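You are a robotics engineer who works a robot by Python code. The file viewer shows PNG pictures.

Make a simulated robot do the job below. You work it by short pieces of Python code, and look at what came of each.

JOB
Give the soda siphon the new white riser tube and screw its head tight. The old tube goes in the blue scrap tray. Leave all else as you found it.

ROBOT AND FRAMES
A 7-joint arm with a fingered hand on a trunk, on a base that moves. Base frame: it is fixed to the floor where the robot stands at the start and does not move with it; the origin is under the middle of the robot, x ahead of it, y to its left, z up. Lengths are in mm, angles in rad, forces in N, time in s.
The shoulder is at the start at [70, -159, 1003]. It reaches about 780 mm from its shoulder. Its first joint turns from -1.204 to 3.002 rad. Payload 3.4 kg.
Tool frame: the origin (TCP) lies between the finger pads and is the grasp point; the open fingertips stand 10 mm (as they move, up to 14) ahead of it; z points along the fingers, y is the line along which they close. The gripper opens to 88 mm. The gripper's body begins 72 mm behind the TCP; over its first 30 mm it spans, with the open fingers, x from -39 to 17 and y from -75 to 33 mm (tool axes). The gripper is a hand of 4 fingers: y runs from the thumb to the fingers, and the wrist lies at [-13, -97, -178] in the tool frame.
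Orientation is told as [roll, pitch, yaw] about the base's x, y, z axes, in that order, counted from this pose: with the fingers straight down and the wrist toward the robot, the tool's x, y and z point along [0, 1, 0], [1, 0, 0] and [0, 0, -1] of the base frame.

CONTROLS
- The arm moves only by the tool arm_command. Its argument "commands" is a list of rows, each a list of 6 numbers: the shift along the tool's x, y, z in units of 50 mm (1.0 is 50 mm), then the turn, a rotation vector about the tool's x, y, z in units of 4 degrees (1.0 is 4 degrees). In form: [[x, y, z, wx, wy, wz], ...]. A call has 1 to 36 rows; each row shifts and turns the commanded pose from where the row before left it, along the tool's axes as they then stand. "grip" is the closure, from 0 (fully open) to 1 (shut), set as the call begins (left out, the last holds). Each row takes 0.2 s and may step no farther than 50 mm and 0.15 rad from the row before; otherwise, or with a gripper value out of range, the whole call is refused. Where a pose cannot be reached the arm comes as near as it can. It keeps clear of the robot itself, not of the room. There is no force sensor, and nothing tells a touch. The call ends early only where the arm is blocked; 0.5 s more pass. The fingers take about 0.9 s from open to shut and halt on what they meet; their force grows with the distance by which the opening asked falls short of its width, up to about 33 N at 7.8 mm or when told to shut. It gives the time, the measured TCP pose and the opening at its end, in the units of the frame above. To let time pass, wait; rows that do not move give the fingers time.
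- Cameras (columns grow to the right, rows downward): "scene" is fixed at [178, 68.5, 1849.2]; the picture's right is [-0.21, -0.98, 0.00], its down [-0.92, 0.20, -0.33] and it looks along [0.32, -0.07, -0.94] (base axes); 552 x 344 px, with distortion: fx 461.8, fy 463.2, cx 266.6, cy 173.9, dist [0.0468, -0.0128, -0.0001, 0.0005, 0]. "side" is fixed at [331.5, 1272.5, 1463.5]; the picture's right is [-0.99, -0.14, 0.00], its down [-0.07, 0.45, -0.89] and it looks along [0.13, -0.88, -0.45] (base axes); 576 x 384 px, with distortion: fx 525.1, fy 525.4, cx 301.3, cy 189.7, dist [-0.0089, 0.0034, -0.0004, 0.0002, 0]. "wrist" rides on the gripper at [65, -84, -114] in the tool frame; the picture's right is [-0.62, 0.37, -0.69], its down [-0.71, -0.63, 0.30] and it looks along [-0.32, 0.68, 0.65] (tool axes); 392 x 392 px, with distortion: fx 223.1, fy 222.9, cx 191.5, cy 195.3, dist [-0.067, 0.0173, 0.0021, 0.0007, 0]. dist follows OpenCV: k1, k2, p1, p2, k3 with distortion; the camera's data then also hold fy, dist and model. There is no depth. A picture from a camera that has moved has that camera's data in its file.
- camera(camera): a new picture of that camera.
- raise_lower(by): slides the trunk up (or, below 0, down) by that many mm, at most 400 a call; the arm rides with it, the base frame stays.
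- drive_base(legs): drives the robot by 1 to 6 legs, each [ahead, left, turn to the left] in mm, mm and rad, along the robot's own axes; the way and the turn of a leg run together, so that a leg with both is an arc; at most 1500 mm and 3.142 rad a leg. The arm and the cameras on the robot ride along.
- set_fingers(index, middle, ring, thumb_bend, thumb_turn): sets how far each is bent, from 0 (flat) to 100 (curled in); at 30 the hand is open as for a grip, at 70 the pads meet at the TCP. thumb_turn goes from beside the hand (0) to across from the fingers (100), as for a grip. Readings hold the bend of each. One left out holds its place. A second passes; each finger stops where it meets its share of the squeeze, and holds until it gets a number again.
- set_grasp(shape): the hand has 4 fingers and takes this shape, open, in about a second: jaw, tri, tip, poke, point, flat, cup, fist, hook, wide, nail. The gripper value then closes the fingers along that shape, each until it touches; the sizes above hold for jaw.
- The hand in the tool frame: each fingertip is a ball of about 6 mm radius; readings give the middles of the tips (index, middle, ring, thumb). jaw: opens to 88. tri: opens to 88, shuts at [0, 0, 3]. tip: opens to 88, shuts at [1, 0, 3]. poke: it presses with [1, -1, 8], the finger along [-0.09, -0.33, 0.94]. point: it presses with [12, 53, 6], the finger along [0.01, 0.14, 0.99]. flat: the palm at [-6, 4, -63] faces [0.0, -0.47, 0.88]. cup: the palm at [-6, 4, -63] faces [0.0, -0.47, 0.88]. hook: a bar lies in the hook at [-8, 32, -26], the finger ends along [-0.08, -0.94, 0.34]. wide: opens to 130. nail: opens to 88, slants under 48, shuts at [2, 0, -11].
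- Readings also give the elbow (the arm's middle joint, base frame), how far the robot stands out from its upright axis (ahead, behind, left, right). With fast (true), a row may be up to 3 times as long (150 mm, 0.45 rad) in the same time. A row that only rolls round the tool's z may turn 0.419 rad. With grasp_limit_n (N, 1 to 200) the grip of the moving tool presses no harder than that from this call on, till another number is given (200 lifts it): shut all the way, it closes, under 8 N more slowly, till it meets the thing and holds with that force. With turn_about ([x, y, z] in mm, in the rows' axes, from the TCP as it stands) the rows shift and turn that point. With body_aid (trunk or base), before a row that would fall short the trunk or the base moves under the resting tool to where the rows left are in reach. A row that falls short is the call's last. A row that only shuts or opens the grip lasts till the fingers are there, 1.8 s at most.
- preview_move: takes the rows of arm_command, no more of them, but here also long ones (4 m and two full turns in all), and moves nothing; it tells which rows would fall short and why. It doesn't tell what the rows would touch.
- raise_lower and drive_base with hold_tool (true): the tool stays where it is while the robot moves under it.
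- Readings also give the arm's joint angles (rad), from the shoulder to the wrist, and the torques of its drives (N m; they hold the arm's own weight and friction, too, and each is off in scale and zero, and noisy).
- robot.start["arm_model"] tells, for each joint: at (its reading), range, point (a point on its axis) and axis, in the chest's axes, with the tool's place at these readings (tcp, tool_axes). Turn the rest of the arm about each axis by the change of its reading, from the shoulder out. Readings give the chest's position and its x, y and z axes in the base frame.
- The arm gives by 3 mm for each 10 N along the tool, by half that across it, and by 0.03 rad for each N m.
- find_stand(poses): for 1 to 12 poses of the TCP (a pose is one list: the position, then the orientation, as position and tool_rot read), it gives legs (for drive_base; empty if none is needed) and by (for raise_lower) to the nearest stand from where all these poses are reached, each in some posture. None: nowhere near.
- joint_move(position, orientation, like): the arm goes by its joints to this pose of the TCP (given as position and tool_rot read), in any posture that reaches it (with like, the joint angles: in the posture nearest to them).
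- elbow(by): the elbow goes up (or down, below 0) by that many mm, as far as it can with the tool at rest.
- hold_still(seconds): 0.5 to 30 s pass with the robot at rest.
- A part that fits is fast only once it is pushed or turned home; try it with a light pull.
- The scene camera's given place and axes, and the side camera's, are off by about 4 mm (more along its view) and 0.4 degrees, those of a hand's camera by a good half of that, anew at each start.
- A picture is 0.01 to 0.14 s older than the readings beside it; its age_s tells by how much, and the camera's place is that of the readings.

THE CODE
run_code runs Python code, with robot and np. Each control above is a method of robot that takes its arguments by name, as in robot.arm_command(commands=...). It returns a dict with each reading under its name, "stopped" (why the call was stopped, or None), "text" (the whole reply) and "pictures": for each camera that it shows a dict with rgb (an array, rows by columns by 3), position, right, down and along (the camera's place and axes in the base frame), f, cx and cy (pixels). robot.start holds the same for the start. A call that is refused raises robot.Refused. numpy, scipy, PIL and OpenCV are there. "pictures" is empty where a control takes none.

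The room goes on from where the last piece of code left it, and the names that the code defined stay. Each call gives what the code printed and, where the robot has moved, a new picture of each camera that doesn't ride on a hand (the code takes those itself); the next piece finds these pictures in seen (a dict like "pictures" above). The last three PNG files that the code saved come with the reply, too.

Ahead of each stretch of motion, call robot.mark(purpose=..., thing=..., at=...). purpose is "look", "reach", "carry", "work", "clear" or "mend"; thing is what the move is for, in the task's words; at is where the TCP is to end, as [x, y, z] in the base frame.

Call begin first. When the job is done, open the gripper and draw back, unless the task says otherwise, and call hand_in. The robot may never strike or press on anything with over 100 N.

Request:
begin()

```text
The code runs in /workdir/runs/start0.
t: 0.0
position: [427.2, -347.0, 1150.4]
tool_rot: [0.0, 0.001, 0.0]
finger_gap: 87.6
shape: jaw
bend: [30.0, 30.0, 30.0, 30.0, 97.0]
fingertips: [[5.5, 49.1, 1.4], [-9.1, 49.2, 3.5], [-23.1, 49.3, 0.0], [-0.6, -50.0, 1.5]]
joint angles: [2.96, -0.141, -0.902, 1.477, 0.735, -1.25, -0.929]
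joint torques: [5.8, -2.72, -1.32, -4.35, 0.37, 0.17, -0.01]
elbow: [136.4, -140.7, 1275.2]
trunk travel left (down, up): [-625.0, 215.0]
robot x, y, heading: [-0.1, 0.2, -0.004]
stands out: [491.0, 225.0, 222.0, 408.0]
chest position: [-0.6, -0.9, 1002.4]
chest axes: [[1.0, 0.0, -0.0002], [0.0, 1.0, 0.0011], [0.0002, -0.0011, 1.0]]
at 0 s; pictures: scene, side
```

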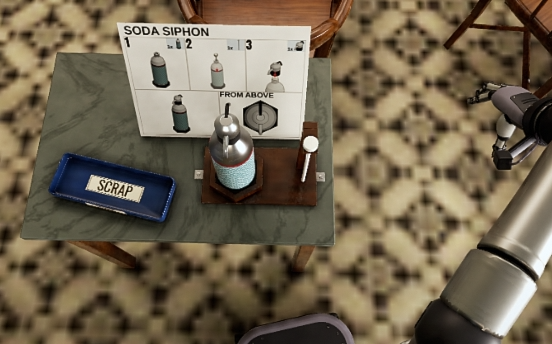

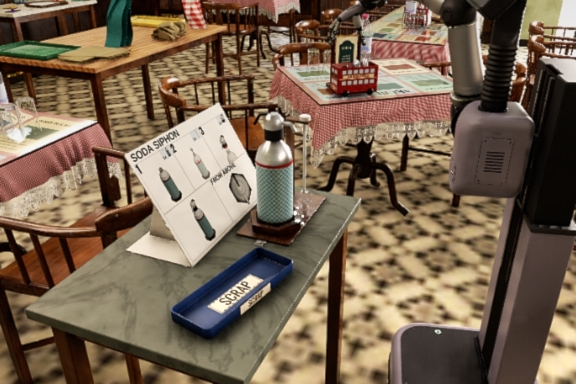

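```python
from PIL import Image
import cv2
print(robot.start.keys())
print(robot.start['arm_model'])
P={}
for c in ['scene','side','wrist']:
    r=robot.camera(camera=c)
    P[c]=r['pictures'][c]
    print({k:v for k,v in P[c].items() if k!='rgb'})
def crop(p,box,s,name):
    im=Image.fromarray(p['rgb'] if isinstance(p,dict) else p).crop(box)
    im=im.resize((im.width*s,im.height*s),Image.LANCZOS); im.save(name)
crop(P['scene'],(100,10,350,220),5,'a.png')
crop(P['side'],(110,90,350,270),5,'b.png')
crop(P['wrist'],(0,0,392,392),2,'c.png')
```

```text
dict_keys(['stopped', 'text', 't', 'position', 'tool_rot', 'finger_gap', 'shape', 'bend', 'fingertips', 'joint angles', 'joint torques', 'elbow', 'trunk travel left (down, up)', 'robot x, y, heading', 'stands out', 'chest position', 'chest axes', 'pictures', 'arm_model'])
{'at': [2.96008, -0.1419, -0.90199, 1.47637, 0.73548, -1.24878, -0.92904], 'range': [[-1.15192, 2.96706], [-0.40143, 2.56563], [-2.56563, 2.56563], [0.03491, 2.51327], [-2.86234, 2.86234], [-2.00713, 2.00713], [-3.00197, 3.00197]], 'point': [[69.8, -91.0, 0.4], [69.8, -157.7, 0.5], [84.8, -145.7, 82.2], [137.8, -140.0, 272.7], [201.4, -205.0, 308.8], [329.4, -356.0, 326.7], [362.5, -356.0, 282.7]], 'axis': [[0.0, -1.0, 0.0011], [0.9836, -0.0002, -0.1804], [0.1786, 0.1424, 0.9736], [0.7559, 0.6136, -0.2284], [0.6439, -0.7598, 0.0899], [-0.64, -0.5992, -0.481], [0.6016, -0.0012, -0.7988]], 'slides': [False, False, False, False, False, False, False], 'tcp': [426.2, -343.6, 148.8], 'tool_axes': [[0.0001, 1.0, -0.0014], [1.0, -0.0001, -0.0003], [-0.0003, -0.0014, -1.0]]}
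{'position': array([ 178. ,   68.5, 1849.2]), 'right': array([-0.2143, -0.9768,  0.    ]), 'down': array([-0.923 ,  0.2025, -0.3271]), 'along': array([ 0.3195, -0.0701, -0.945 ]), 'f': 461.8, 'cx': 266.6, 'cy': 173.9, 'fy': 463.2, 'dist': array([ 0.0468, -0.0128, -0.0001,  0.0005,  0.    ]), 'model': 'radial', 'age_s': 0.078}
{'position': array([ 331.5, 1272.5, 1463.5]), 'right': array([-0.9895, -0.1447,  0.    ]), 'down': array([-0.0653,  0.4461, -0.8926]), 'along': array([ 0.1292, -0.8832, -0.4508]), 'f': 525.1, 'cx': 301.3, 'cy': 189.7, 'fy': 525.4, 'dist': array([-0.0089,  0.0034, -0.0004,  0.0002,  0.    ]), 'model': 'radial', 'age_s': 0.097}
{'position': array([ 343.5, -282. , 1263.8]), 'right': array([ 0.3681, -0.6204,  0.6925]), 'down': array([-0.6308, -0.7138, -0.3041]), 'along': array([ 0.6831, -0.325 , -0.6541]), 'f': 223.1, 'cx': 191.5, 'cy': 195.3, 'fy': 222.9, 'dist': array([-0.067 ,  0.0173,  0.0021,  0.0007,  0.    ]), 'model': 'radial', 'age_s': 0.023}
at 0 s; pictures: a.png, b.png, c.png
```

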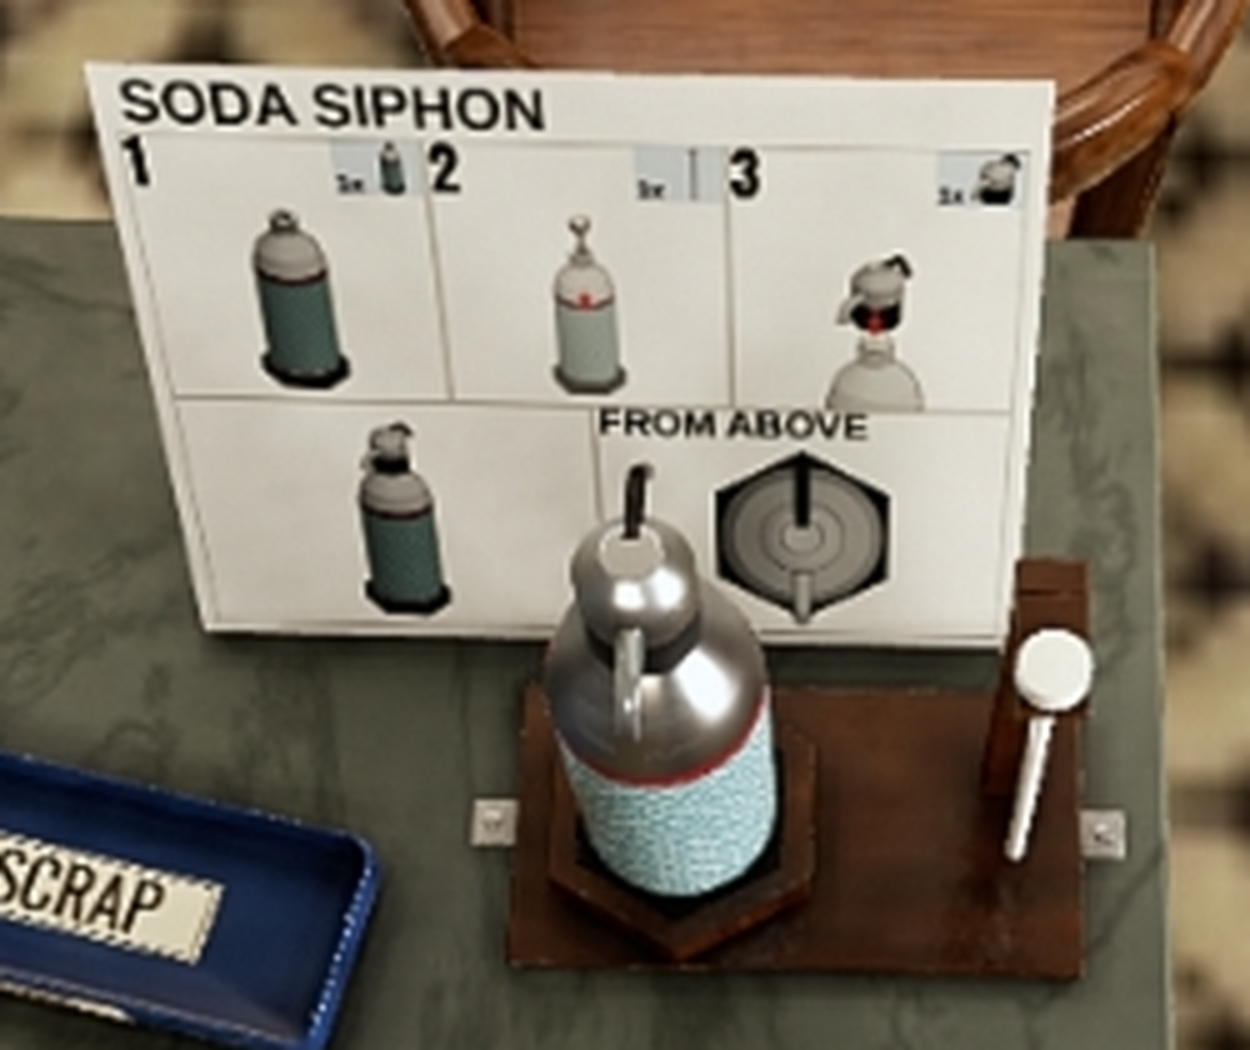

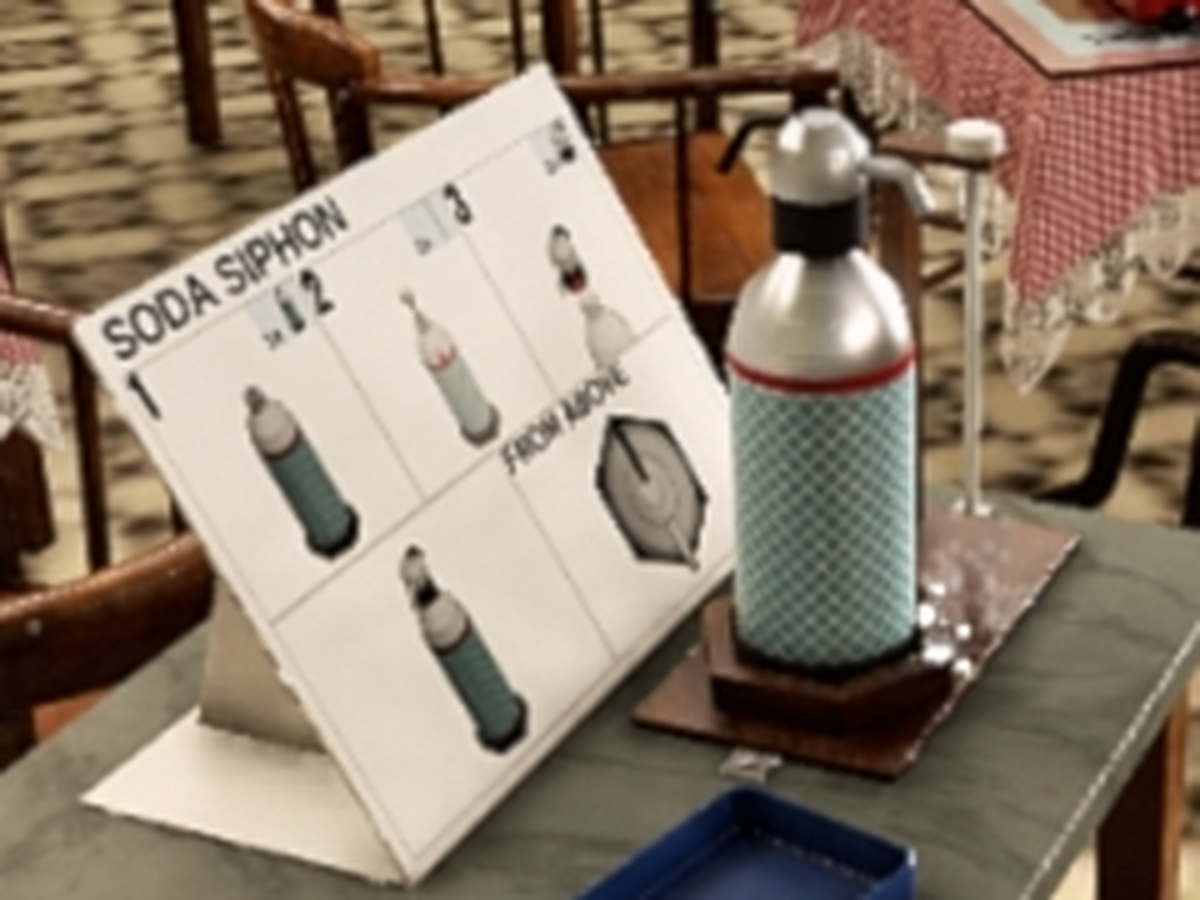

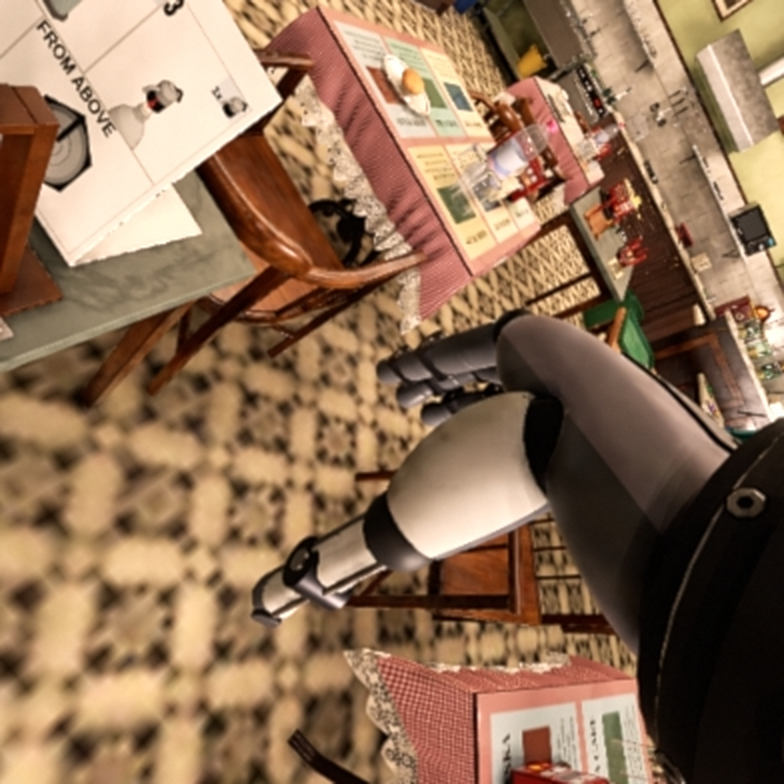

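```python
def avg(c,n=8):
    ps=[robot.camera(camera=c)['pictures'][c] for i in range(n)]
    p=dict(ps[0]); p['rgb']=np.mean([q['rgb'].astype(float) for q in ps],0).round().astype(np.uint8); return p
def ray(p,u,v):
    K=np.array([[p['f'],0,p['cx']],[0,p['fy'],p['cy']],[0,0,1.]])
    x,y=cv2.undistortPoints(np.array([[[u,v]]],float),K,np.array(p['dist'],float))[0,0]
    d=np.array(p['along'])+x*np.array(p['right'])+y*np.array(p['down']); return np.array(p['position'],float),d/np.linalg.norm(d)
def proj(p,X):
    X=np.atleast_2d(np.array(X,float))-p['position']
    C=np.stack([X@p['right'],X@p['down'],X@p['along']],1)
    K=np.array([[p['f'],0,p['cx']],[0,p['fy'],p['cy']],[0,0,1.]])
    return cv2.projectPoints(C,np.zeros(3),np.zeros(3),K,np.array(p['dist'],float))[0][:,0]
def tri(*obs):
    A=np.zeros((3,3));b=np.zeros(3);rs=[]
    for p,u,v in obs:
        o,d=ray(p,u,v);M=np.eye(3)-np.outer(d,d);A+=M;b+=M@o;rs.append((M,o))
    X=np.linalg.solve(A,b);return X.round(1),[round(np.linalg.norm(M@(X-o)),1) for M,o in rs]
def onz(p,u,v,z):
    o,d=ray(p,u,v);return (o+d*(z-o[2])/d[2]).round(1)
from PIL import ImageDraw
def gcrop(p,box,s,name,step=10,pts=None):
    im=Image.fromarray(p['rgb']).crop(box)
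    im=im.resize((im.width*s,im.height*s),Image.BICUBIC);d=ImageDraw.Draw(im)
    for u in range((box[0]//step+1)*step,box[2],step):
        x=(u-box[0]+.5)*s;d.line([x,0,x,8],fill=(255,255,0));d.text((x-8,10),str(u),fill=(255,255,0))
        for v in range((box[1]//step+1)*step,box[3],step):
            y=(v-box[1]+.5)*s;d.ellipse([x-1,y-1,x+1,y+1],fill=(255,255,0))
    for v in range((box[1]//step+1)*step,box[3],step):
        y=(v-box[1]+.5)*s;d.line([0,y,8,y],fill=(255,255,0));d.text((10,y-5),str(v),fill=(255,255,0))
    if pts is not None:
        for u,v in pts:
            x=(u-box[0]+.5)*s;y=(v-box[1]+.5)*s;d.ellipse([x-2,y-2,x+2,y+2],fill=(255,0,255))
    im.save(name)
S0=avg('scene');D0=avg('side')
gcrop(S0,(190,90,335,215),8,'a.png')
gcrop(D0,(230,100,335,255),8,'b.png')
gcrop(S0,(200,30,320,140),9,'c.png')
```

```text
at 0 s; pictures: a.png, b.png, c.png
```

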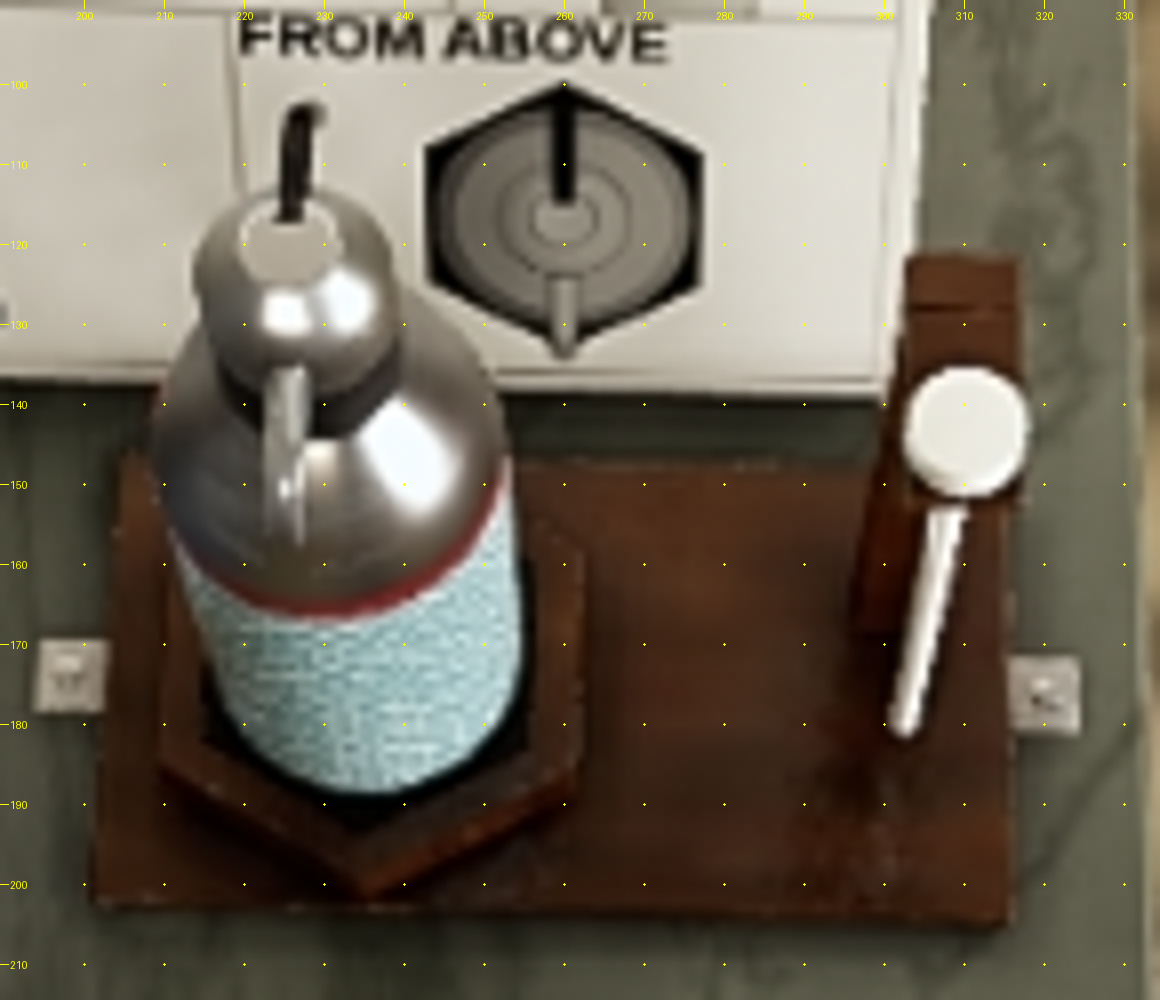

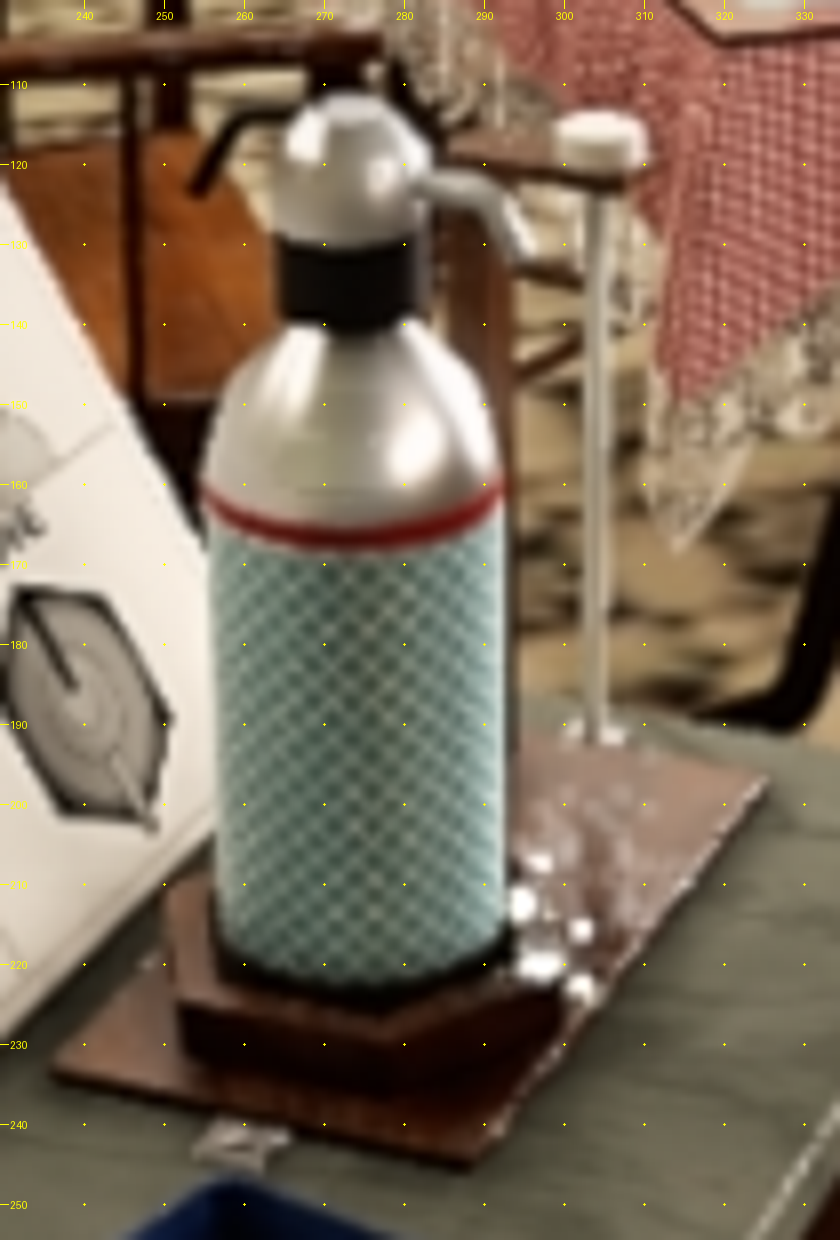

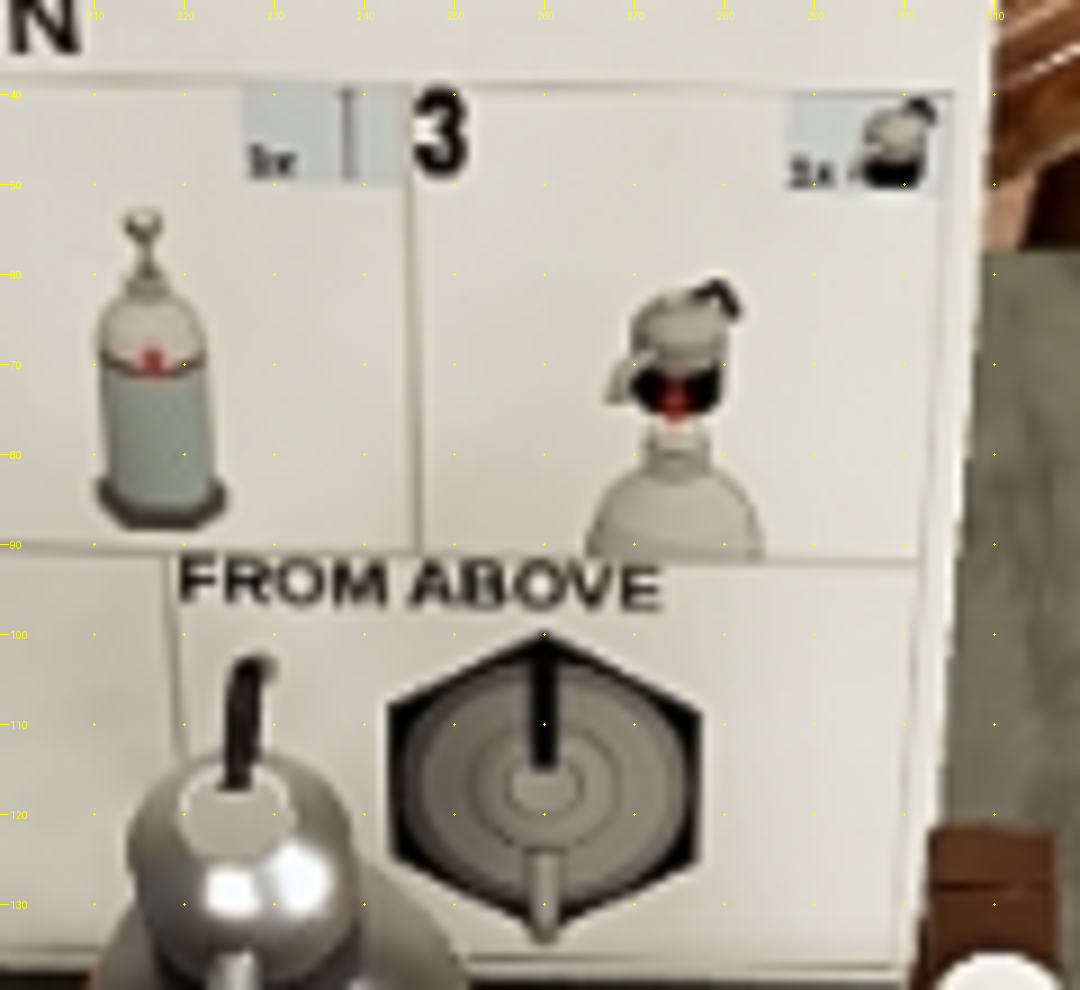

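```python
S,D=S0,D0
for n,a,b in [('headtop',(225.7,119.5),(273.3,112.8)),('tubetop',(310.2,143.2),(304.5,115.5)),('spouttip',(225.5,157),(294.5,131.5)),('levertip',(228.7,103.2),(254,123.5)),
 ('tubebot',(302.4,180.5),(303.7,191)),('board FL',(201.3,202.3),(288.5,243.8)),('board FR',(315.7,204.5),(325.5,196.5)),('board BL',(205,146.5),(235.7,233)),('bolt',(198,174),(259,242)),
 ('card TL',(117,22.5),(124.5,154)),('card TR',(310.7,26),(218,102.5)),('card BL',(141,136),(192,266.5)),('table FR',(335,245),(362,198)),('table BL',(57,53),(25,309))]:
    print(n,tri((S,*a),(D,*b)))
gcrop(S0,(10,130,200,260),6,'a.png')
gcrop(D0,(150,230,320,360),6,'b.png')
```

```text
headtop (array([ 575.1,   62.1, 1050.3]), [np.float64(3.1), np.float64(3.1)])
tubetop (array([517.8, -94.7, 992.8]), [np.float64(5.2), np.float64(5.2)])
spouttip (array([ 518.4,   77. , 1009.6]), [np.float64(5.1), np.float64(5.1)])
levertip (array([ 627.4,   49.2, 1015. ]), [np.float64(3.7), np.float64(3.7)])
tubebot (array([517.9, -96. , 759.1]), [np.float64(7.0), np.float64(7.0)])
board FL (array([521.5, 161. , 738.2]), [np.float64(5.7), np.float64(5.7)])
board FR (array([ 455.8, -116.9,  735.3]), [np.float64(5.9), np.float64(5.9)])
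board BL (array([668.5, 126.6, 735.9]), [np.float64(5.8), np.float64(5.8)])
bolt (array([598.8, 157.1, 733.7]), [np.float64(6.0), np.float64(6.0)])
card TL (array([880.1, 250. , 999.4]), [np.float64(4.7), np.float64(4.7)])
card TR (array([ 783.9, -162.1,  996.5]), [np.float64(4.4), np.float64(4.4)])
card BL (array([734.6, 285.8, 733. ]), [np.float64(5.5), np.float64(5.5)])
table FR (array([ 348.2, -138.7,  727.7]), [np.float64(5.1), np.float64(5.1)])
table BL (array([1038.6,  482.9,  727.5]), [np.float64(6.6), np.float64(6.6)])
at 0 s; pictures: a.png, b.png
```

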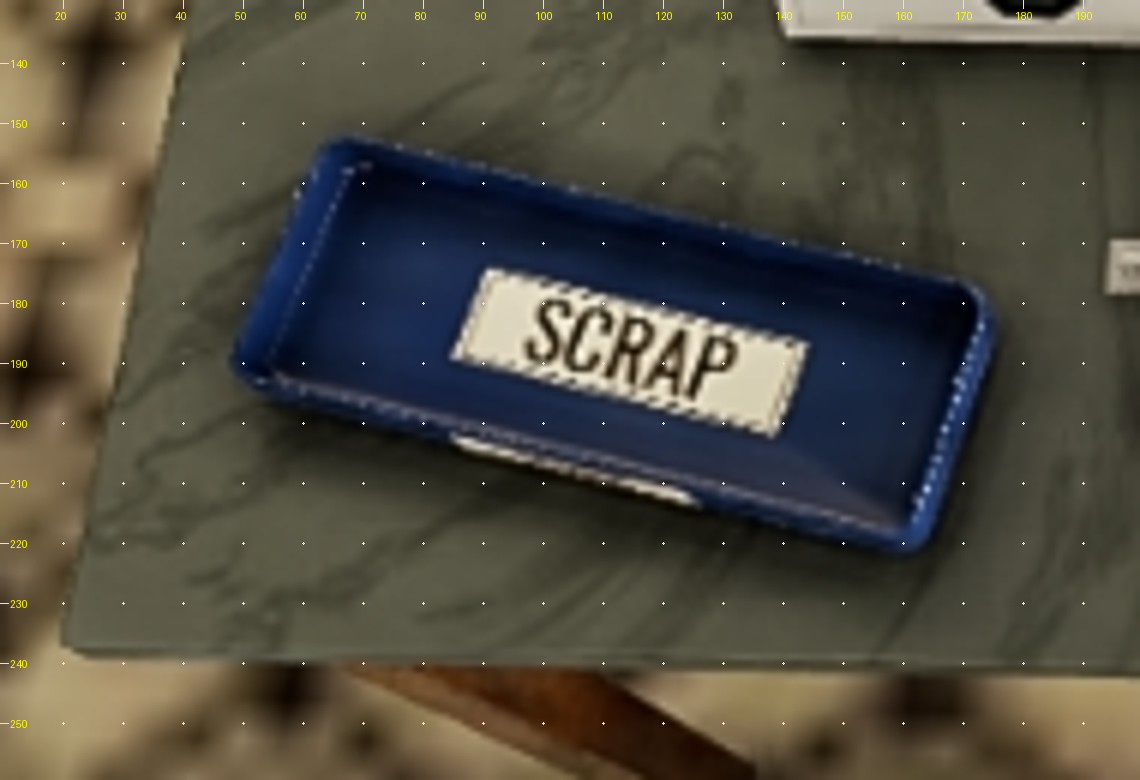

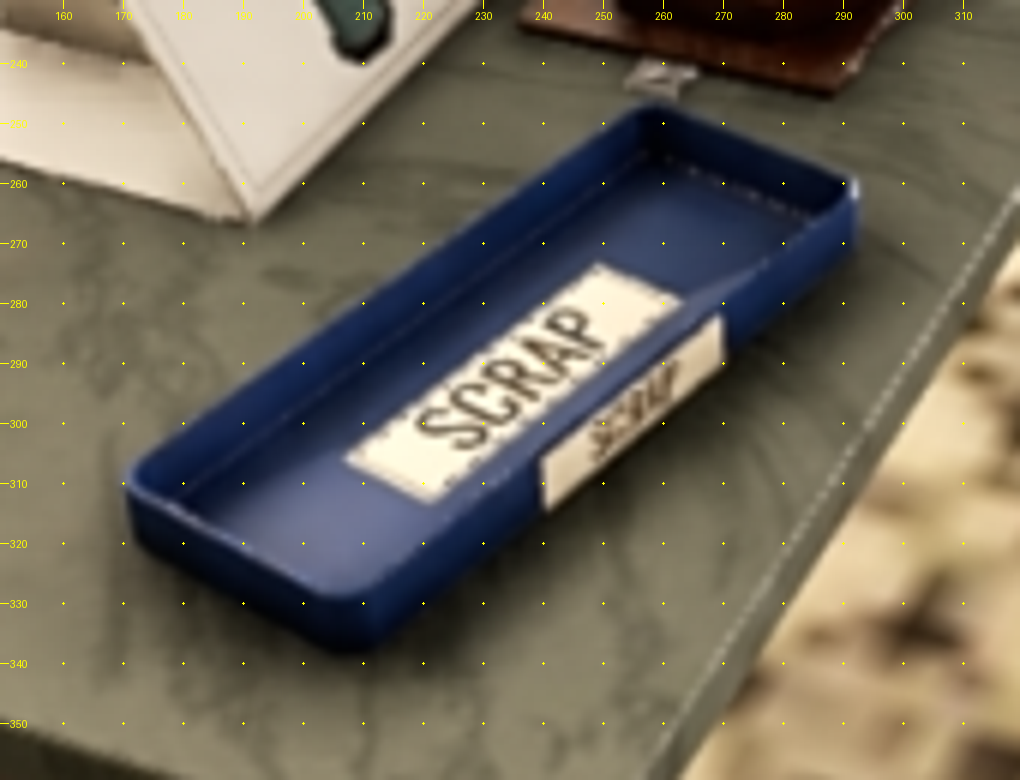

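```python
from scipy.spatial.transform import Rotation as Rot
from scipy.optimize import least_squares
R0=np.array([[0,1,0],[1,0,0],[0,0,-1.]]).T
def Rof(rpy): return Rot.from_euler('xyz',rpy).as_matrix()@R0
def rpyof(R): return Rot.from_matrix(R@R0.T).as_euler('xyz')
def Rz(a): return Rot.from_euler('z',a).as_matrix()
def Rv(v): return Rot.from_rotvec(v).as_matrix()
AM=robot.start['arm_model']
q0=np.array(AM['at']);PT=np.array(AM['point']);AX=np.array(AM['axis']);AX/=np.linalg.norm(AX,axis=1)[:,None];RG=np.array(AM['range'])
T0=np.array(AM['tcp']);TA=np.array(AM['tool_axes']).T
def rod(a,t):
    K=np.array([[0,-a[2],a[1]],[a[2],0,-a[0]],[-a[1],a[0],0]]);return np.eye(3)+np.sin(t)*K+(1-np.cos(t))*K@K
def fk(q):
    R=np.eye(3);t=np.zeros(3);ps=[];ax=[]
    for i in range(7):
        ps.append(R@PT[i]+t);ax.append(R@AX[i])
        Ri=rod(AX[i],q[i]-q0[i]);t=R@(PT[i]-Ri@PT[i])+t;R=R@Ri
    return R@T0+t,R@TA,np.array(ps),np.array(ax)
p,R,ps,ax=fk(np.zeros(7));print(p.round(),R.round(2),ps.round(),ax.round(2),sep='\n')
for n,a,b in [('tray far-L',(65.5,152.8),(171,309.5)),('tray far-R',(174,178.5),(257,246.5)),('tray near-R',(162.5,220.5),(292,260.5)),('tray near-L',(48.8,191),(207,329)),('lab1',(90.5,174),(207,305.5)),('lab2',(144,186.5),(249.5,273)),('lab3',(138.5,202),(263,280)),('lab4',(84.5,189),(221,313.5))]:
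    print(n,tri((S,*a),(D,*b)))
print('table FL',onz(S,20,238,728),'BR',onz(S,331,58,728))
for uv in [(240,333),(295,314),(350,333)]: print('base',onz(S,*uv,300),onz(S,*uv,200))
print(robot.preview_move(commands=[[0,0,0,0,0,0]])['text'])
gcrop(S0,(440,60,552,190),8,'a.png')
gcrop(D0,(300,0,576,384),3,'b.png',step=20)
```

```text
[  40. -146. -772.]
[[-0.   0.8 -0.6]
 [ 1.  -0.  -0. ]
 [-0.  -0.6 -0.8]]
[[  70.  -91.    0.]
 [  70. -158.    0.]
 [  70. -158.  -83.]
 [  41. -158. -279.]
 [  70. -158. -373.]
 [  70. -158. -572.]
 [  70. -158. -627.]]
[[ 0. -1.  0.]
 [-1. -0. -0.]
 [ 0. -0. -1.]
 [ 0.  1. -0.]
 [ 0. -0. -1.]
 [ 0. -1.  0.]
 [ 0. -0. -1.]]
tray far-L (array([714.8, 471.4, 758.2]), [np.float64(4.1), np.float64(4.1)])
tray far-R (array([590.4, 215.4, 758.3]), [np.float64(5.7), np.float64(5.7)])
tray near-R (array([494.1, 258.7, 755.5]), [np.float64(8.1), np.float64(8.1)])
tray near-L (array([622.9, 518. , 759.2]), [np.float64(5.0), np.float64(5.0)])
lab1 (array([654.9, 422.8, 736.3]), [np.float64(4.8), np.float64(4.8)])
lab2 (array([592.4, 295.1, 736.5]), [np.float64(4.5), np.float64(4.5)])
lab3 (array([556.1, 314. , 734.3]), [np.float64(4.7), np.float64(4.7)])
lab4 (array([618.8, 441.4, 734.6]), [np.float64(4.7), np.float64(4.7)])
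table FL [525.1 604.4 728. ] BR [ 852.9 -264.2  728. ]
base [202.1 149.3 300. ] [203.6 154.5 200. ]
base [220.2 -33.8 300. ] [222.9 -40.4 200. ]
base [ 128.4 -189.8  300. ] [ 125.2 -206.5  200. ]
every row is in reach
fingertips at the last pose, as now bent (base frame): [[475.0, -340.0, 1149.0], [476.0, -354.0, 1148.0], [476.0, -368.0, 1151.0], [376.0, -345.0, 1150.0]]
at 0 s; pictures: scene, side, a.png, b.png
```

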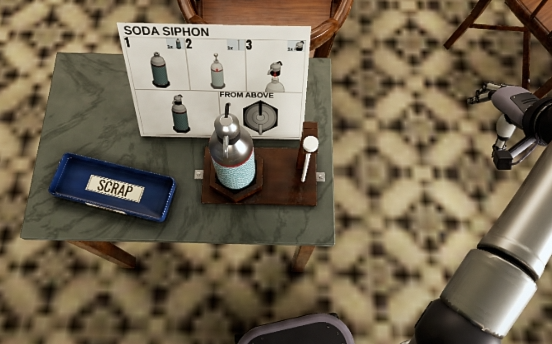

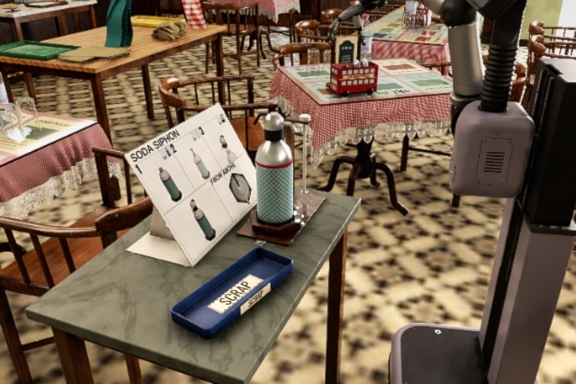

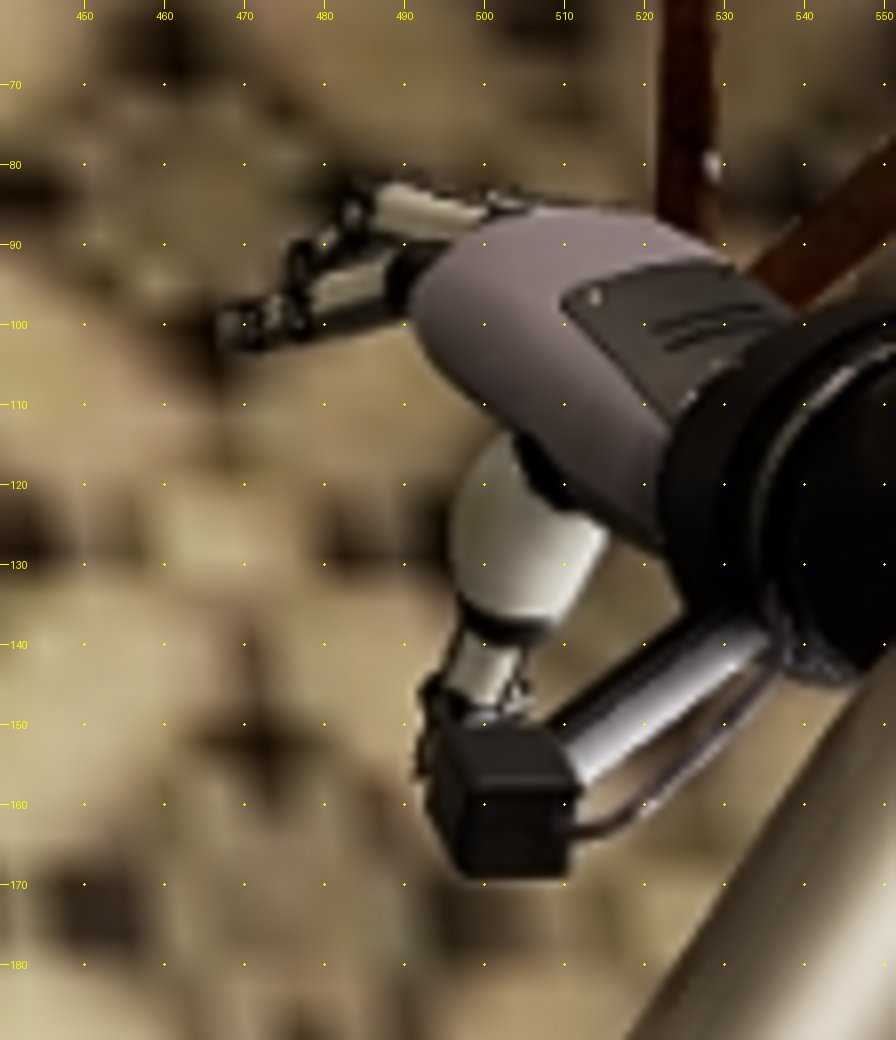

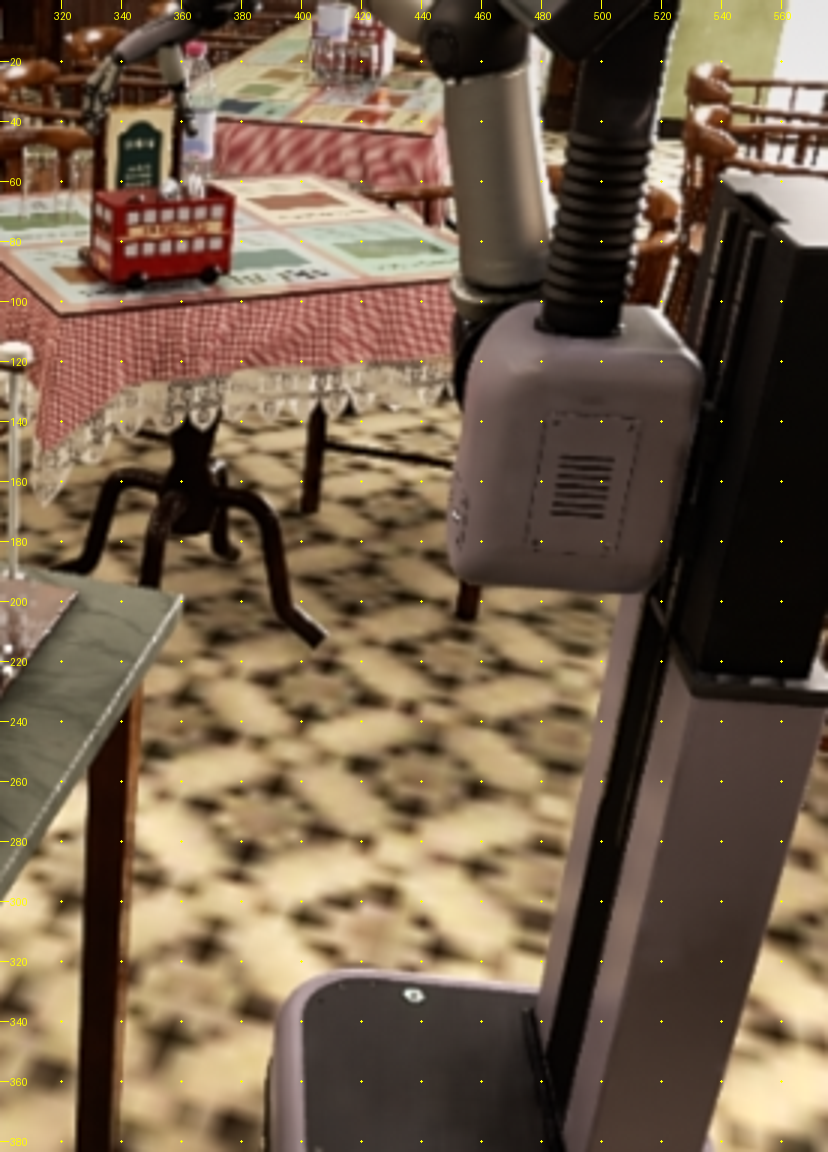

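```python
import time
d2r=np.pi/180
def Ryaw(deg): return Rz(deg*d2r)@R0
def row(p0,Ra,p1,Rb):
    return list(Ra.T@(np.array(p1,float)-p0)/50)+list(Rot.from_matrix(Ra.T@Rb).as_rotvec()/(4*d2r))
def rows_long(p,R,wps):
    out=[]
    for p1,R1 in wps:
        out.append([float(x) for x in row(p,R,p1,R1)]);p=np.array(p1,float);R=R1
    return out
st=robot.start
pc=np.array(st['position'],float);Rc=Rof(st['tool_rot'])
H=np.array([575,62,1010.])
def emu(wps,bx,by,bz,h=0):
    Q=Rz(-h*d2r)
    return [(Q@(np.array(p,float)-[bx,by,bz]),Q@R) for p,R in wps]
wps=[(H+[0,0,100],Ryaw(-104)),(H,Ryaw(-104))]+[(H,Ryaw(a)) for a in range(-84,137,20)]
for b in [(0,0,0),(0,0,200),(100,150,200),(150,200,200),(150,200,100),(100,250,200)]:
    r=robot.preview_move(commands=rows_long(pc,Rc,emu(wps,*b)))
    print(b,r['text'][:600]);print()
print(r.keys())
```

```text
(0, 0, 0) would fall short: row 1, 2, 3, 4, 5, 6, 7, 8, 9, 10, 11, 12, 13, 14 (row 1: the arm would meet the robot's body; short by 437.0 mm and 1.815 rad; no clear posture reaches the last pose from here; it does with the base 100.0 mm ahead and 0.0 to the left and the trunk moved by 150.0; with body_aid the robot looks for a place from which the rows are in reach)
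fingertips at the last pose, as now bent (base frame): [[536.0, 94.0, 1008.0], [545.0, 105.0, 1007.0], [554.0, 115.0, 1010.0], [610.0, 29.0, 1009.0]]

(0, 0, 200) would fall short: row 1, 2, 3, 4, 5, 6, 7, 8, 9, 10, 11, 12, 13, 14 (row 1: the arm would meet the robot's body; short by 497.0 mm and 1.815 rad; no clear posture reaches the last pose from here; it does with the base 100.0 mm ahead and 0.0 to the left; it does with the tool turned by [0.384, -0.367, 0.0] rad about the base axes; with body_aid the robot looks for a place from which the rows are in reach)
fingertips at the last pose, as now bent (base frame): [[536.0, 94.0, 808.0], [545.0, 105.0, 807.0], [554.0, 115.0, 810.0], [610.0, 29.0, 809.0]]

(100, 150, 200) would fall short: row 1, 2, 3, 4, 5, 6, 7, 8, 9, 10, 11, 12, 13, 14 (row 1: the arm would meet the robot's body; short by 357.0 mm and 1.815 rad; another posture of the arm reaches the last pose; with body_aid the robot looks for a place from which the rows are in reach)
fingertips at the last pose, as now bent (base frame): [[436.0, -56.0, 808.0], [445.0, -45.0, 807.0], [454.0, -35.0, 810.0], [510.0, -121.0, 809.0]]

(150, 200, 200) would fall short: row 1, 2, 3, 4, 5, 6, 7, 8, 9, 10, 11, 12, 13, 14 (row 1: the arm would meet the robot's body; short by 318.0 mm and 1.815 rad; another posture of the arm reaches the last pose; with body_aid the robot looks for a place from which the rows are in reach)
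fingertips at the last pose, as now bent (base frame): [[386.0, -106.0, 808.0], [395.0, -95.0, 807.0], [404.0, -85.0, 810.0], [460.0, -171.0, 809.0]]

(150, 200, 100) would fall short: row 1, 2, 3, 4, 5, 6, 7, 8, 9, 10, 11, 12, 13, 14 (row 1: the arm would meet the robot's body; short by 252.0 mm and 1.815 rad; another posture of the arm reaches the last pose; with body_aid the robot looks for a place from which the rows are in reach)
fingertips at the last pose, as now bent (base frame): [[386.0, -106.0, 908.0], [395.0, -95.0, 907.0], [404.0, -85.0, 910.0], [460.0, -171.0, 909.0]]

(100, 250, 200) would fall short: row 1, 2, 3, 4, 5, 6, 7, 8, 9, 10, 11, 12 (row 1: the arm would meet the robot's body; short by 292.0 mm and 1.815 rad; another posture of the arm reaches the last pose; with body_aid the robot looks for a place from which the rows are in reach)
fingertips at the last pose, as now bent (base frame): [[436.0, -156.0, 808.0], [445.0, -145.0, 807.0], [454.0, -135.0, 810.0], [510.0, -221.0, 809.0]]

dict_keys(['stopped', 'text', 'would fall short', 'fingertips at the last pose, as now bent (base frame)', 'pictures'])
at 0 s; pictures: scene, side
```

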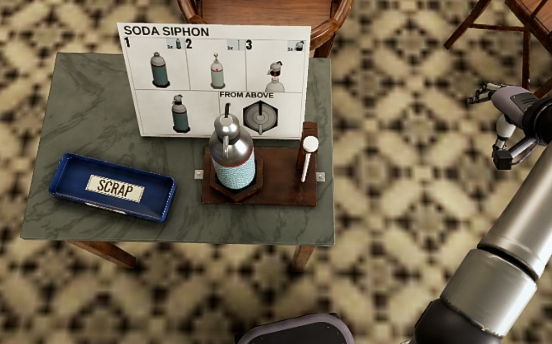

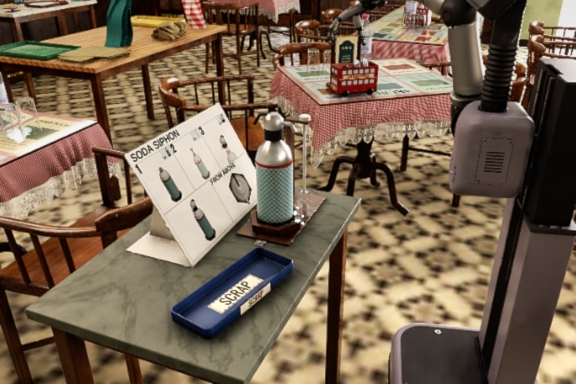

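```python
SH=np.array([69.8,-157.7,0.5])
pz,Rzero,psz,axz=fk(np.zeros(7))
Wt=Rzero.T@(psz[5]-pz);print('wrist in tool',Wt)
E0=psz[3]-SH;W0=psz[5]-SH
def wrap(a): return (a+np.pi)%(2*np.pi)-np.pi
q4s=np.linspace(RG[3,0],RG[3,1],400)
W4=np.array([E0+rod(np.array([0,1.,0]),a)@(W0-E0) for a in q4s]);L4=np.linalg.norm(W4,axis=1)
i0=L4.argmax();print('reach',L4.max(),q4s[i0],L4[-1])
def ik_sw(p,R,phi):
    # p,R in chest frame; phi: swivel (0 elbow down, +90 elbow to the right, 180 up)
    w=p+R@Wt-SH;L=np.linalg.norm(w)
    if L>L4.max() or L<L4[-1]: return []
    q4=np.interp(-L,-L4[i0:],q4s[i0:]);R4=rod(np.array([0,1.,0]),q4);w4=E0+R4@(W0-E0)
    u0=w4/np.linalg.norm(w4);e0=E0-u0*(E0@u0);e0/=np.linalg.norm(e0)
    u=w/L;dn=np.array([0,0,-1.]);dn=dn-u*(dn@u);dn/=np.linalg.norm(dn);rt=np.cross(dn,u)
    e=np.cos(phi)*dn+np.sin(phi)*rt
    Rs=np.stack([u,e,np.cross(u,e)],1)@np.stack([u0,e0,np.cross(u0,e0)],0)
    a,b,c=Rot.from_matrix(Rs).as_euler('YXZ')
    Rw=(Rs@R4).T@R@Rzero.T
    d,e_,f=Rot.from_matrix(Rw).as_euler('ZYZ')
    out=[]
    for s in [(a,b,c),(a+np.pi,np.pi-b,c+np.pi)]:
        for t in [(d,e_,f),(d+np.pi,-e_,f+np.pi)]:
            q=wrap(np.array([-s[0],-s[1],-s[2],q4,-t[0],-t[1],-t[2]]))
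            out.append((q,min((q-RG[:,0]).min(),(RG[:,1]-q).min()),SH+Rs@E0))
    return out
import warnings;warnings.filterwarnings('ignore')
for ph in range(120,200,10):
    o=max(ik_sw(T0,TA,ph*d2r),key=lambda x:x[1]);print(ph,o[0].round(2),round(o[1],2),o[2].round())
def fmap(wps,b,labels=None,phis=range(-30,181,10)):
    print('stand',b)
    for k,(p,R) in enumerate(emu(wps,*b)):
        s=''
        for ph in phis:
            o=ik_sw(p-[0,0,1002.4],R,ph*d2r)
            if not o: s+=' .';continue
            q,m,e=max(o,key=lambda x:x[1])
            s+=' .' if m<0.03 else (' -' if q[5]<0 else ' +')
        o=ik_sw(p-[0,0,1002.4],R,70*d2r)
        print(f'{labels[k] if labels else k:>6}',s,max(o,key=lambda x:x[1])[0].round(2) if o else '')
ys=list(range(-164,200,30))
for b in [(100,150,0),(100,200,200),(170,200,200),(170,200,0)]:
    fmap([(H,Ryaw(a)) for a in ys],b,ys)
```

```text
wrist in tool [ -12.60812261  -96.81948569 -177.87819937]
reach 574.915723384074 0.19640714285714284 231.46254852832462
120 [ 0.19  2.45 -3.08  1.48 -0.69 -1.23 -0.01] -0.51 [  57. -335.  219.]
130 [ 0.19  2.57  3.08  1.48 -0.52 -1.16 -0.11] -0.51 [  54. -311.  236.]
140 [ 0.17  2.69  2.96  1.48 -0.34 -1.11 -0.23] -0.4 [  55. -285.  251.]
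150 [ 0.14  2.81  2.85  1.48 -0.15 -1.09 -0.35] -0.28 [  60. -258.  263.]
160 [ 0.1   2.92  2.73  1.48  0.04 -1.08 -0.48] -0.35 [  69. -231.  272.]
170 [ 0.04  3.02  2.61  1.48  0.23 -1.09 -0.61] -0.46 [  82. -205.  277.]
180 [ 3.12  0.02 -0.65  1.48  0.42 -1.13 -0.73] -0.15 [  99. -180.  279.]
190 [ 3.04 -0.07 -0.78  1.48  0.59 -1.19 -0.84] -0.07 [ 119. -158.  277.]
stand (100, 150, 0)
  -164  . . . . . . . . . . . . . . . . . . . . . . [ 1.74  0.22  2.    0.91 -1.26 -2.59 -2.4 ]
  -134  . . . . . . . . . . . . . . . . . . . . . - [ 1.71  0.21  2.02  1.08 -1.59 -2.7  -3.  ]
  -104  . . . . . . . . . . . . . . . . . . + - - - [ 1.67  0.26  2.06  1.33  1.21  2.7  -0.49]
   -74  . . . . . . . . . . . . . . . . - - - - - - [ 1.64  0.35  2.1   1.6  -2.14 -2.59  2.1 ]
   -44  . . . . . . . . . . . . . . + - - - - - . . [ 1.61  0.48  2.14  1.82 -2.15 -2.36  1.66]
   -14  . . . . . . . . . . . + - + + - - - - . . . [ 1.6   0.66  2.18  1.95 -2.03 -2.04  1.25]
    16  . . . . . . . . . + - - - - - - - - . . . . [ 1.6   0.82  2.17  1.96 -1.8  -1.7   0.76]
    46  . . . . . . . . . - - - - - - - - - . . . . [ 1.62  0.89  2.12  1.83 -1.49 -1.5   0.18]
    76  . . . . . . . . - - - - - - - - - - - - - - [ 1.66  0.84  2.06  1.62 -1.18 -1.54 -0.42]
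   106  . . . . . . . . - - - - + - - - - - - - - - [ 1.69  0.69  2.01  1.36 -0.99 -1.77 -0.95]
   136  . . . . . . . . . . . . - + - - - - - - - - [ 1.72  0.5   1.98  1.1  -0.94 -2.08 -1.41]
   166  . . . . . . . . . . . . . . . . . . . . . . [ 1.74  0.32  1.98  0.92 -1.03 -2.38 -1.88]
   196  . . . . . . . . . . . . . . . . . . . . . . [ 1.74  0.22  2.    0.91 -1.26 -2.59 -2.4 ]
stand (100, 200, 200)
  -164  . . . . . . . . . . . . . . + + + + + + . . [ 1.31  0.48  1.96  1.24 -1.54 -2.32 -2.57]
  -134  . . . . . . . . . . . . . . + + + + + + + - [ 1.29  0.47  1.95  1.4  -1.82 -2.41 -3.06]
  -104  . . . . . . . . . . . . . . + + + + + + - - [ 1.25  0.52  1.95  1.64  1.04  2.4  -0.43]
   -74  . . . . . . . . . . . . . - - + + + + - - - [ 1.19  0.62  1.97  1.88 -2.34 -2.28  2.21]
   -44  . . . . . . . . . . . + - - - - - - - - - - [ 1.1   0.77  2.04  2.09 -2.46 -2.03  1.73]
   -14  . . . . . . . . . - - - - - - - - - - - - - [ 0.98  0.94  2.18  2.2  -2.42 -1.68  1.24]
    16  . . . . . . . . . . - - - - - - - - - + + - [ 0.84  1.06  2.35  2.18 -2.19 -1.33  0.66]
    46  . . . . . . . . . . - - - - - - - - - - - - [ 0.84  1.08  2.39  2.02 -1.79 -1.19 -0.03]
    76  . . . . . . . . . - - - - - - - - - - - - - [ 0.98  1.01  2.28  1.79 -1.42 -1.31 -0.69]
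   106  . . . . . . . . . - - + + - - - - - - - - - [ 1.14  0.88  2.14  1.54 -1.24 -1.58 -1.22]
   136  . . . . . . . . . . - - + - - - - - - - - - [ 1.25  0.71  2.04  1.33 -1.22 -1.88 -1.67]
   166  . . . . . . . . . . . . + + - + - - - - - - [1.3  0.56 1.99 1.21 1.81 2.14 1.03]
   196  . . . . . . . . . . . . . . - - + + + + . . [ 1.31  0.48  1.96  1.24 -1.54 -2.32 -2.57]
stand (170, 200, 200)
  -164  . . . . . . . . . . . . . - + - + + + + . . [ 1.21  0.66  2.01  1.66 -1.36 -2.28 -2.29]
  -134  . . . . . . . . . . . . . . - + + + + + + - [1.21 0.61 1.98 1.77 1.55 2.42 0.4 ]
  -104  . . . . . . . . . . . . . . + + + + + + + - [ 1.18  0.63  1.97  1.96 -1.9  -2.47  3.  ]
   -74  . . . . . . . . . . . . . . + + + + + - - - [ 1.12  0.71  1.99  2.18 -2.21 -2.39  2.43]
   -44  . . . . . . . . . . . . + - - - - - - - - - [ 1.03  0.86  2.07  2.37  0.73  2.15 -1.26]
   -14  . . . . . . . . . - - - - - - - - - - - - - [ 0.82  1.04  2.29  2.48 -2.42 -1.78  1.35]
    16  . . . . . . . . . . . - - - - - - - - + + - [ 0.53  1.16  2.62  2.45 -2.21 -1.4   0.75]
    46  . . . . . . . . . . . - - - - - - - - - - - [ 0.44  1.19  2.75  2.31 -1.82 -1.21  0.06]
    76  . . . . . . . . . . . - - - - - - - - - - - [ 0.65  1.15  2.57  2.1  -1.45 -1.3  -0.58]
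   106  . . . . . . . . . . - - - - - - - - - - - - [ 0.92  1.05  2.32  1.89 -1.23 -1.53 -1.09]
   136  . . . . . . . . . - - - - - - - - - - - - - [ 1.09  0.9   2.16  1.73 -1.17 -1.81 -1.5 ]
   166  . . . . . . . . . . . + - - - - - - - - - - [ 1.18  0.76  2.06  1.64 -1.22 -2.07 -1.89]
   196  . . . . . . . . . . . . . - - - + + + + . . [ 1.21  0.66  2.01  1.66 -1.36 -2.28 -2.29]
stand (170, 200, 0)
  -164  . . . . . . . . . . . . . . . . . . . . . . [1.67 0.55 2.05 1.45 2.27 2.53 1.12]
  -134  . . . . . . . . . . . . . . . . . . + + - - [ 1.64  0.5   2.08  1.57 -1.07 -2.7  -2.5 ]
  -104  . . . . . . . . . . . . . . . . . + + - - . [ 1.62  0.5   2.12  1.76 -1.43 -2.77  3.1 ]
   -74  . . . . . . . . . . . . . . . . - - - . . . [ 1.59  0.57  2.18  1.96 -1.8  -2.69  2.37]
   -44  . . . . . . . . . . . . . . - + - . . . . . [ 1.58  0.7   2.25  2.14 -1.92 -2.46  1.8 ]
   -14  . . . . . . . . . . . + + - - - - . . . . . [ 1.57  0.9   2.3   2.23 -1.82 -2.09  1.32]
    16  . . . . . . . . . . - - - - - . . . . . . . [ 1.57  1.1   2.29  2.21 -1.61 -1.71  0.78]
    46  . . . . . . . . . - - - - - . . . . . . . . [ 1.6   1.18  2.21  2.08 -1.32 -1.5   0.18]
    76  . . . . . . . . . - - - - - - . . . . . . . [ 1.63  1.12  2.12  1.89 -1.04 -1.55 -0.4 ]
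   106  . . . . . . . . . + - - - - - - - - - - - - [ 1.66  0.98  2.06  1.69 -0.86 -1.76 -0.88]
   136  . . . . . . . . . . . - - - - - - - - - - - [ 1.67  0.81  2.03  1.52 -0.79 -2.03 -1.27]
   166  . . . . . . . . . . . . . . . . - - - - - - [ 1.68  0.66  2.03  1.43 -0.79 -2.3  -1.64]
   196  . . . . . . . . . . . . . . . . . . . . . . [ 1.67  0.55  2.05  1.45 -0.87 -2.53 -2.02]
at 0 s; pictures: none, as the robot has not moved
```

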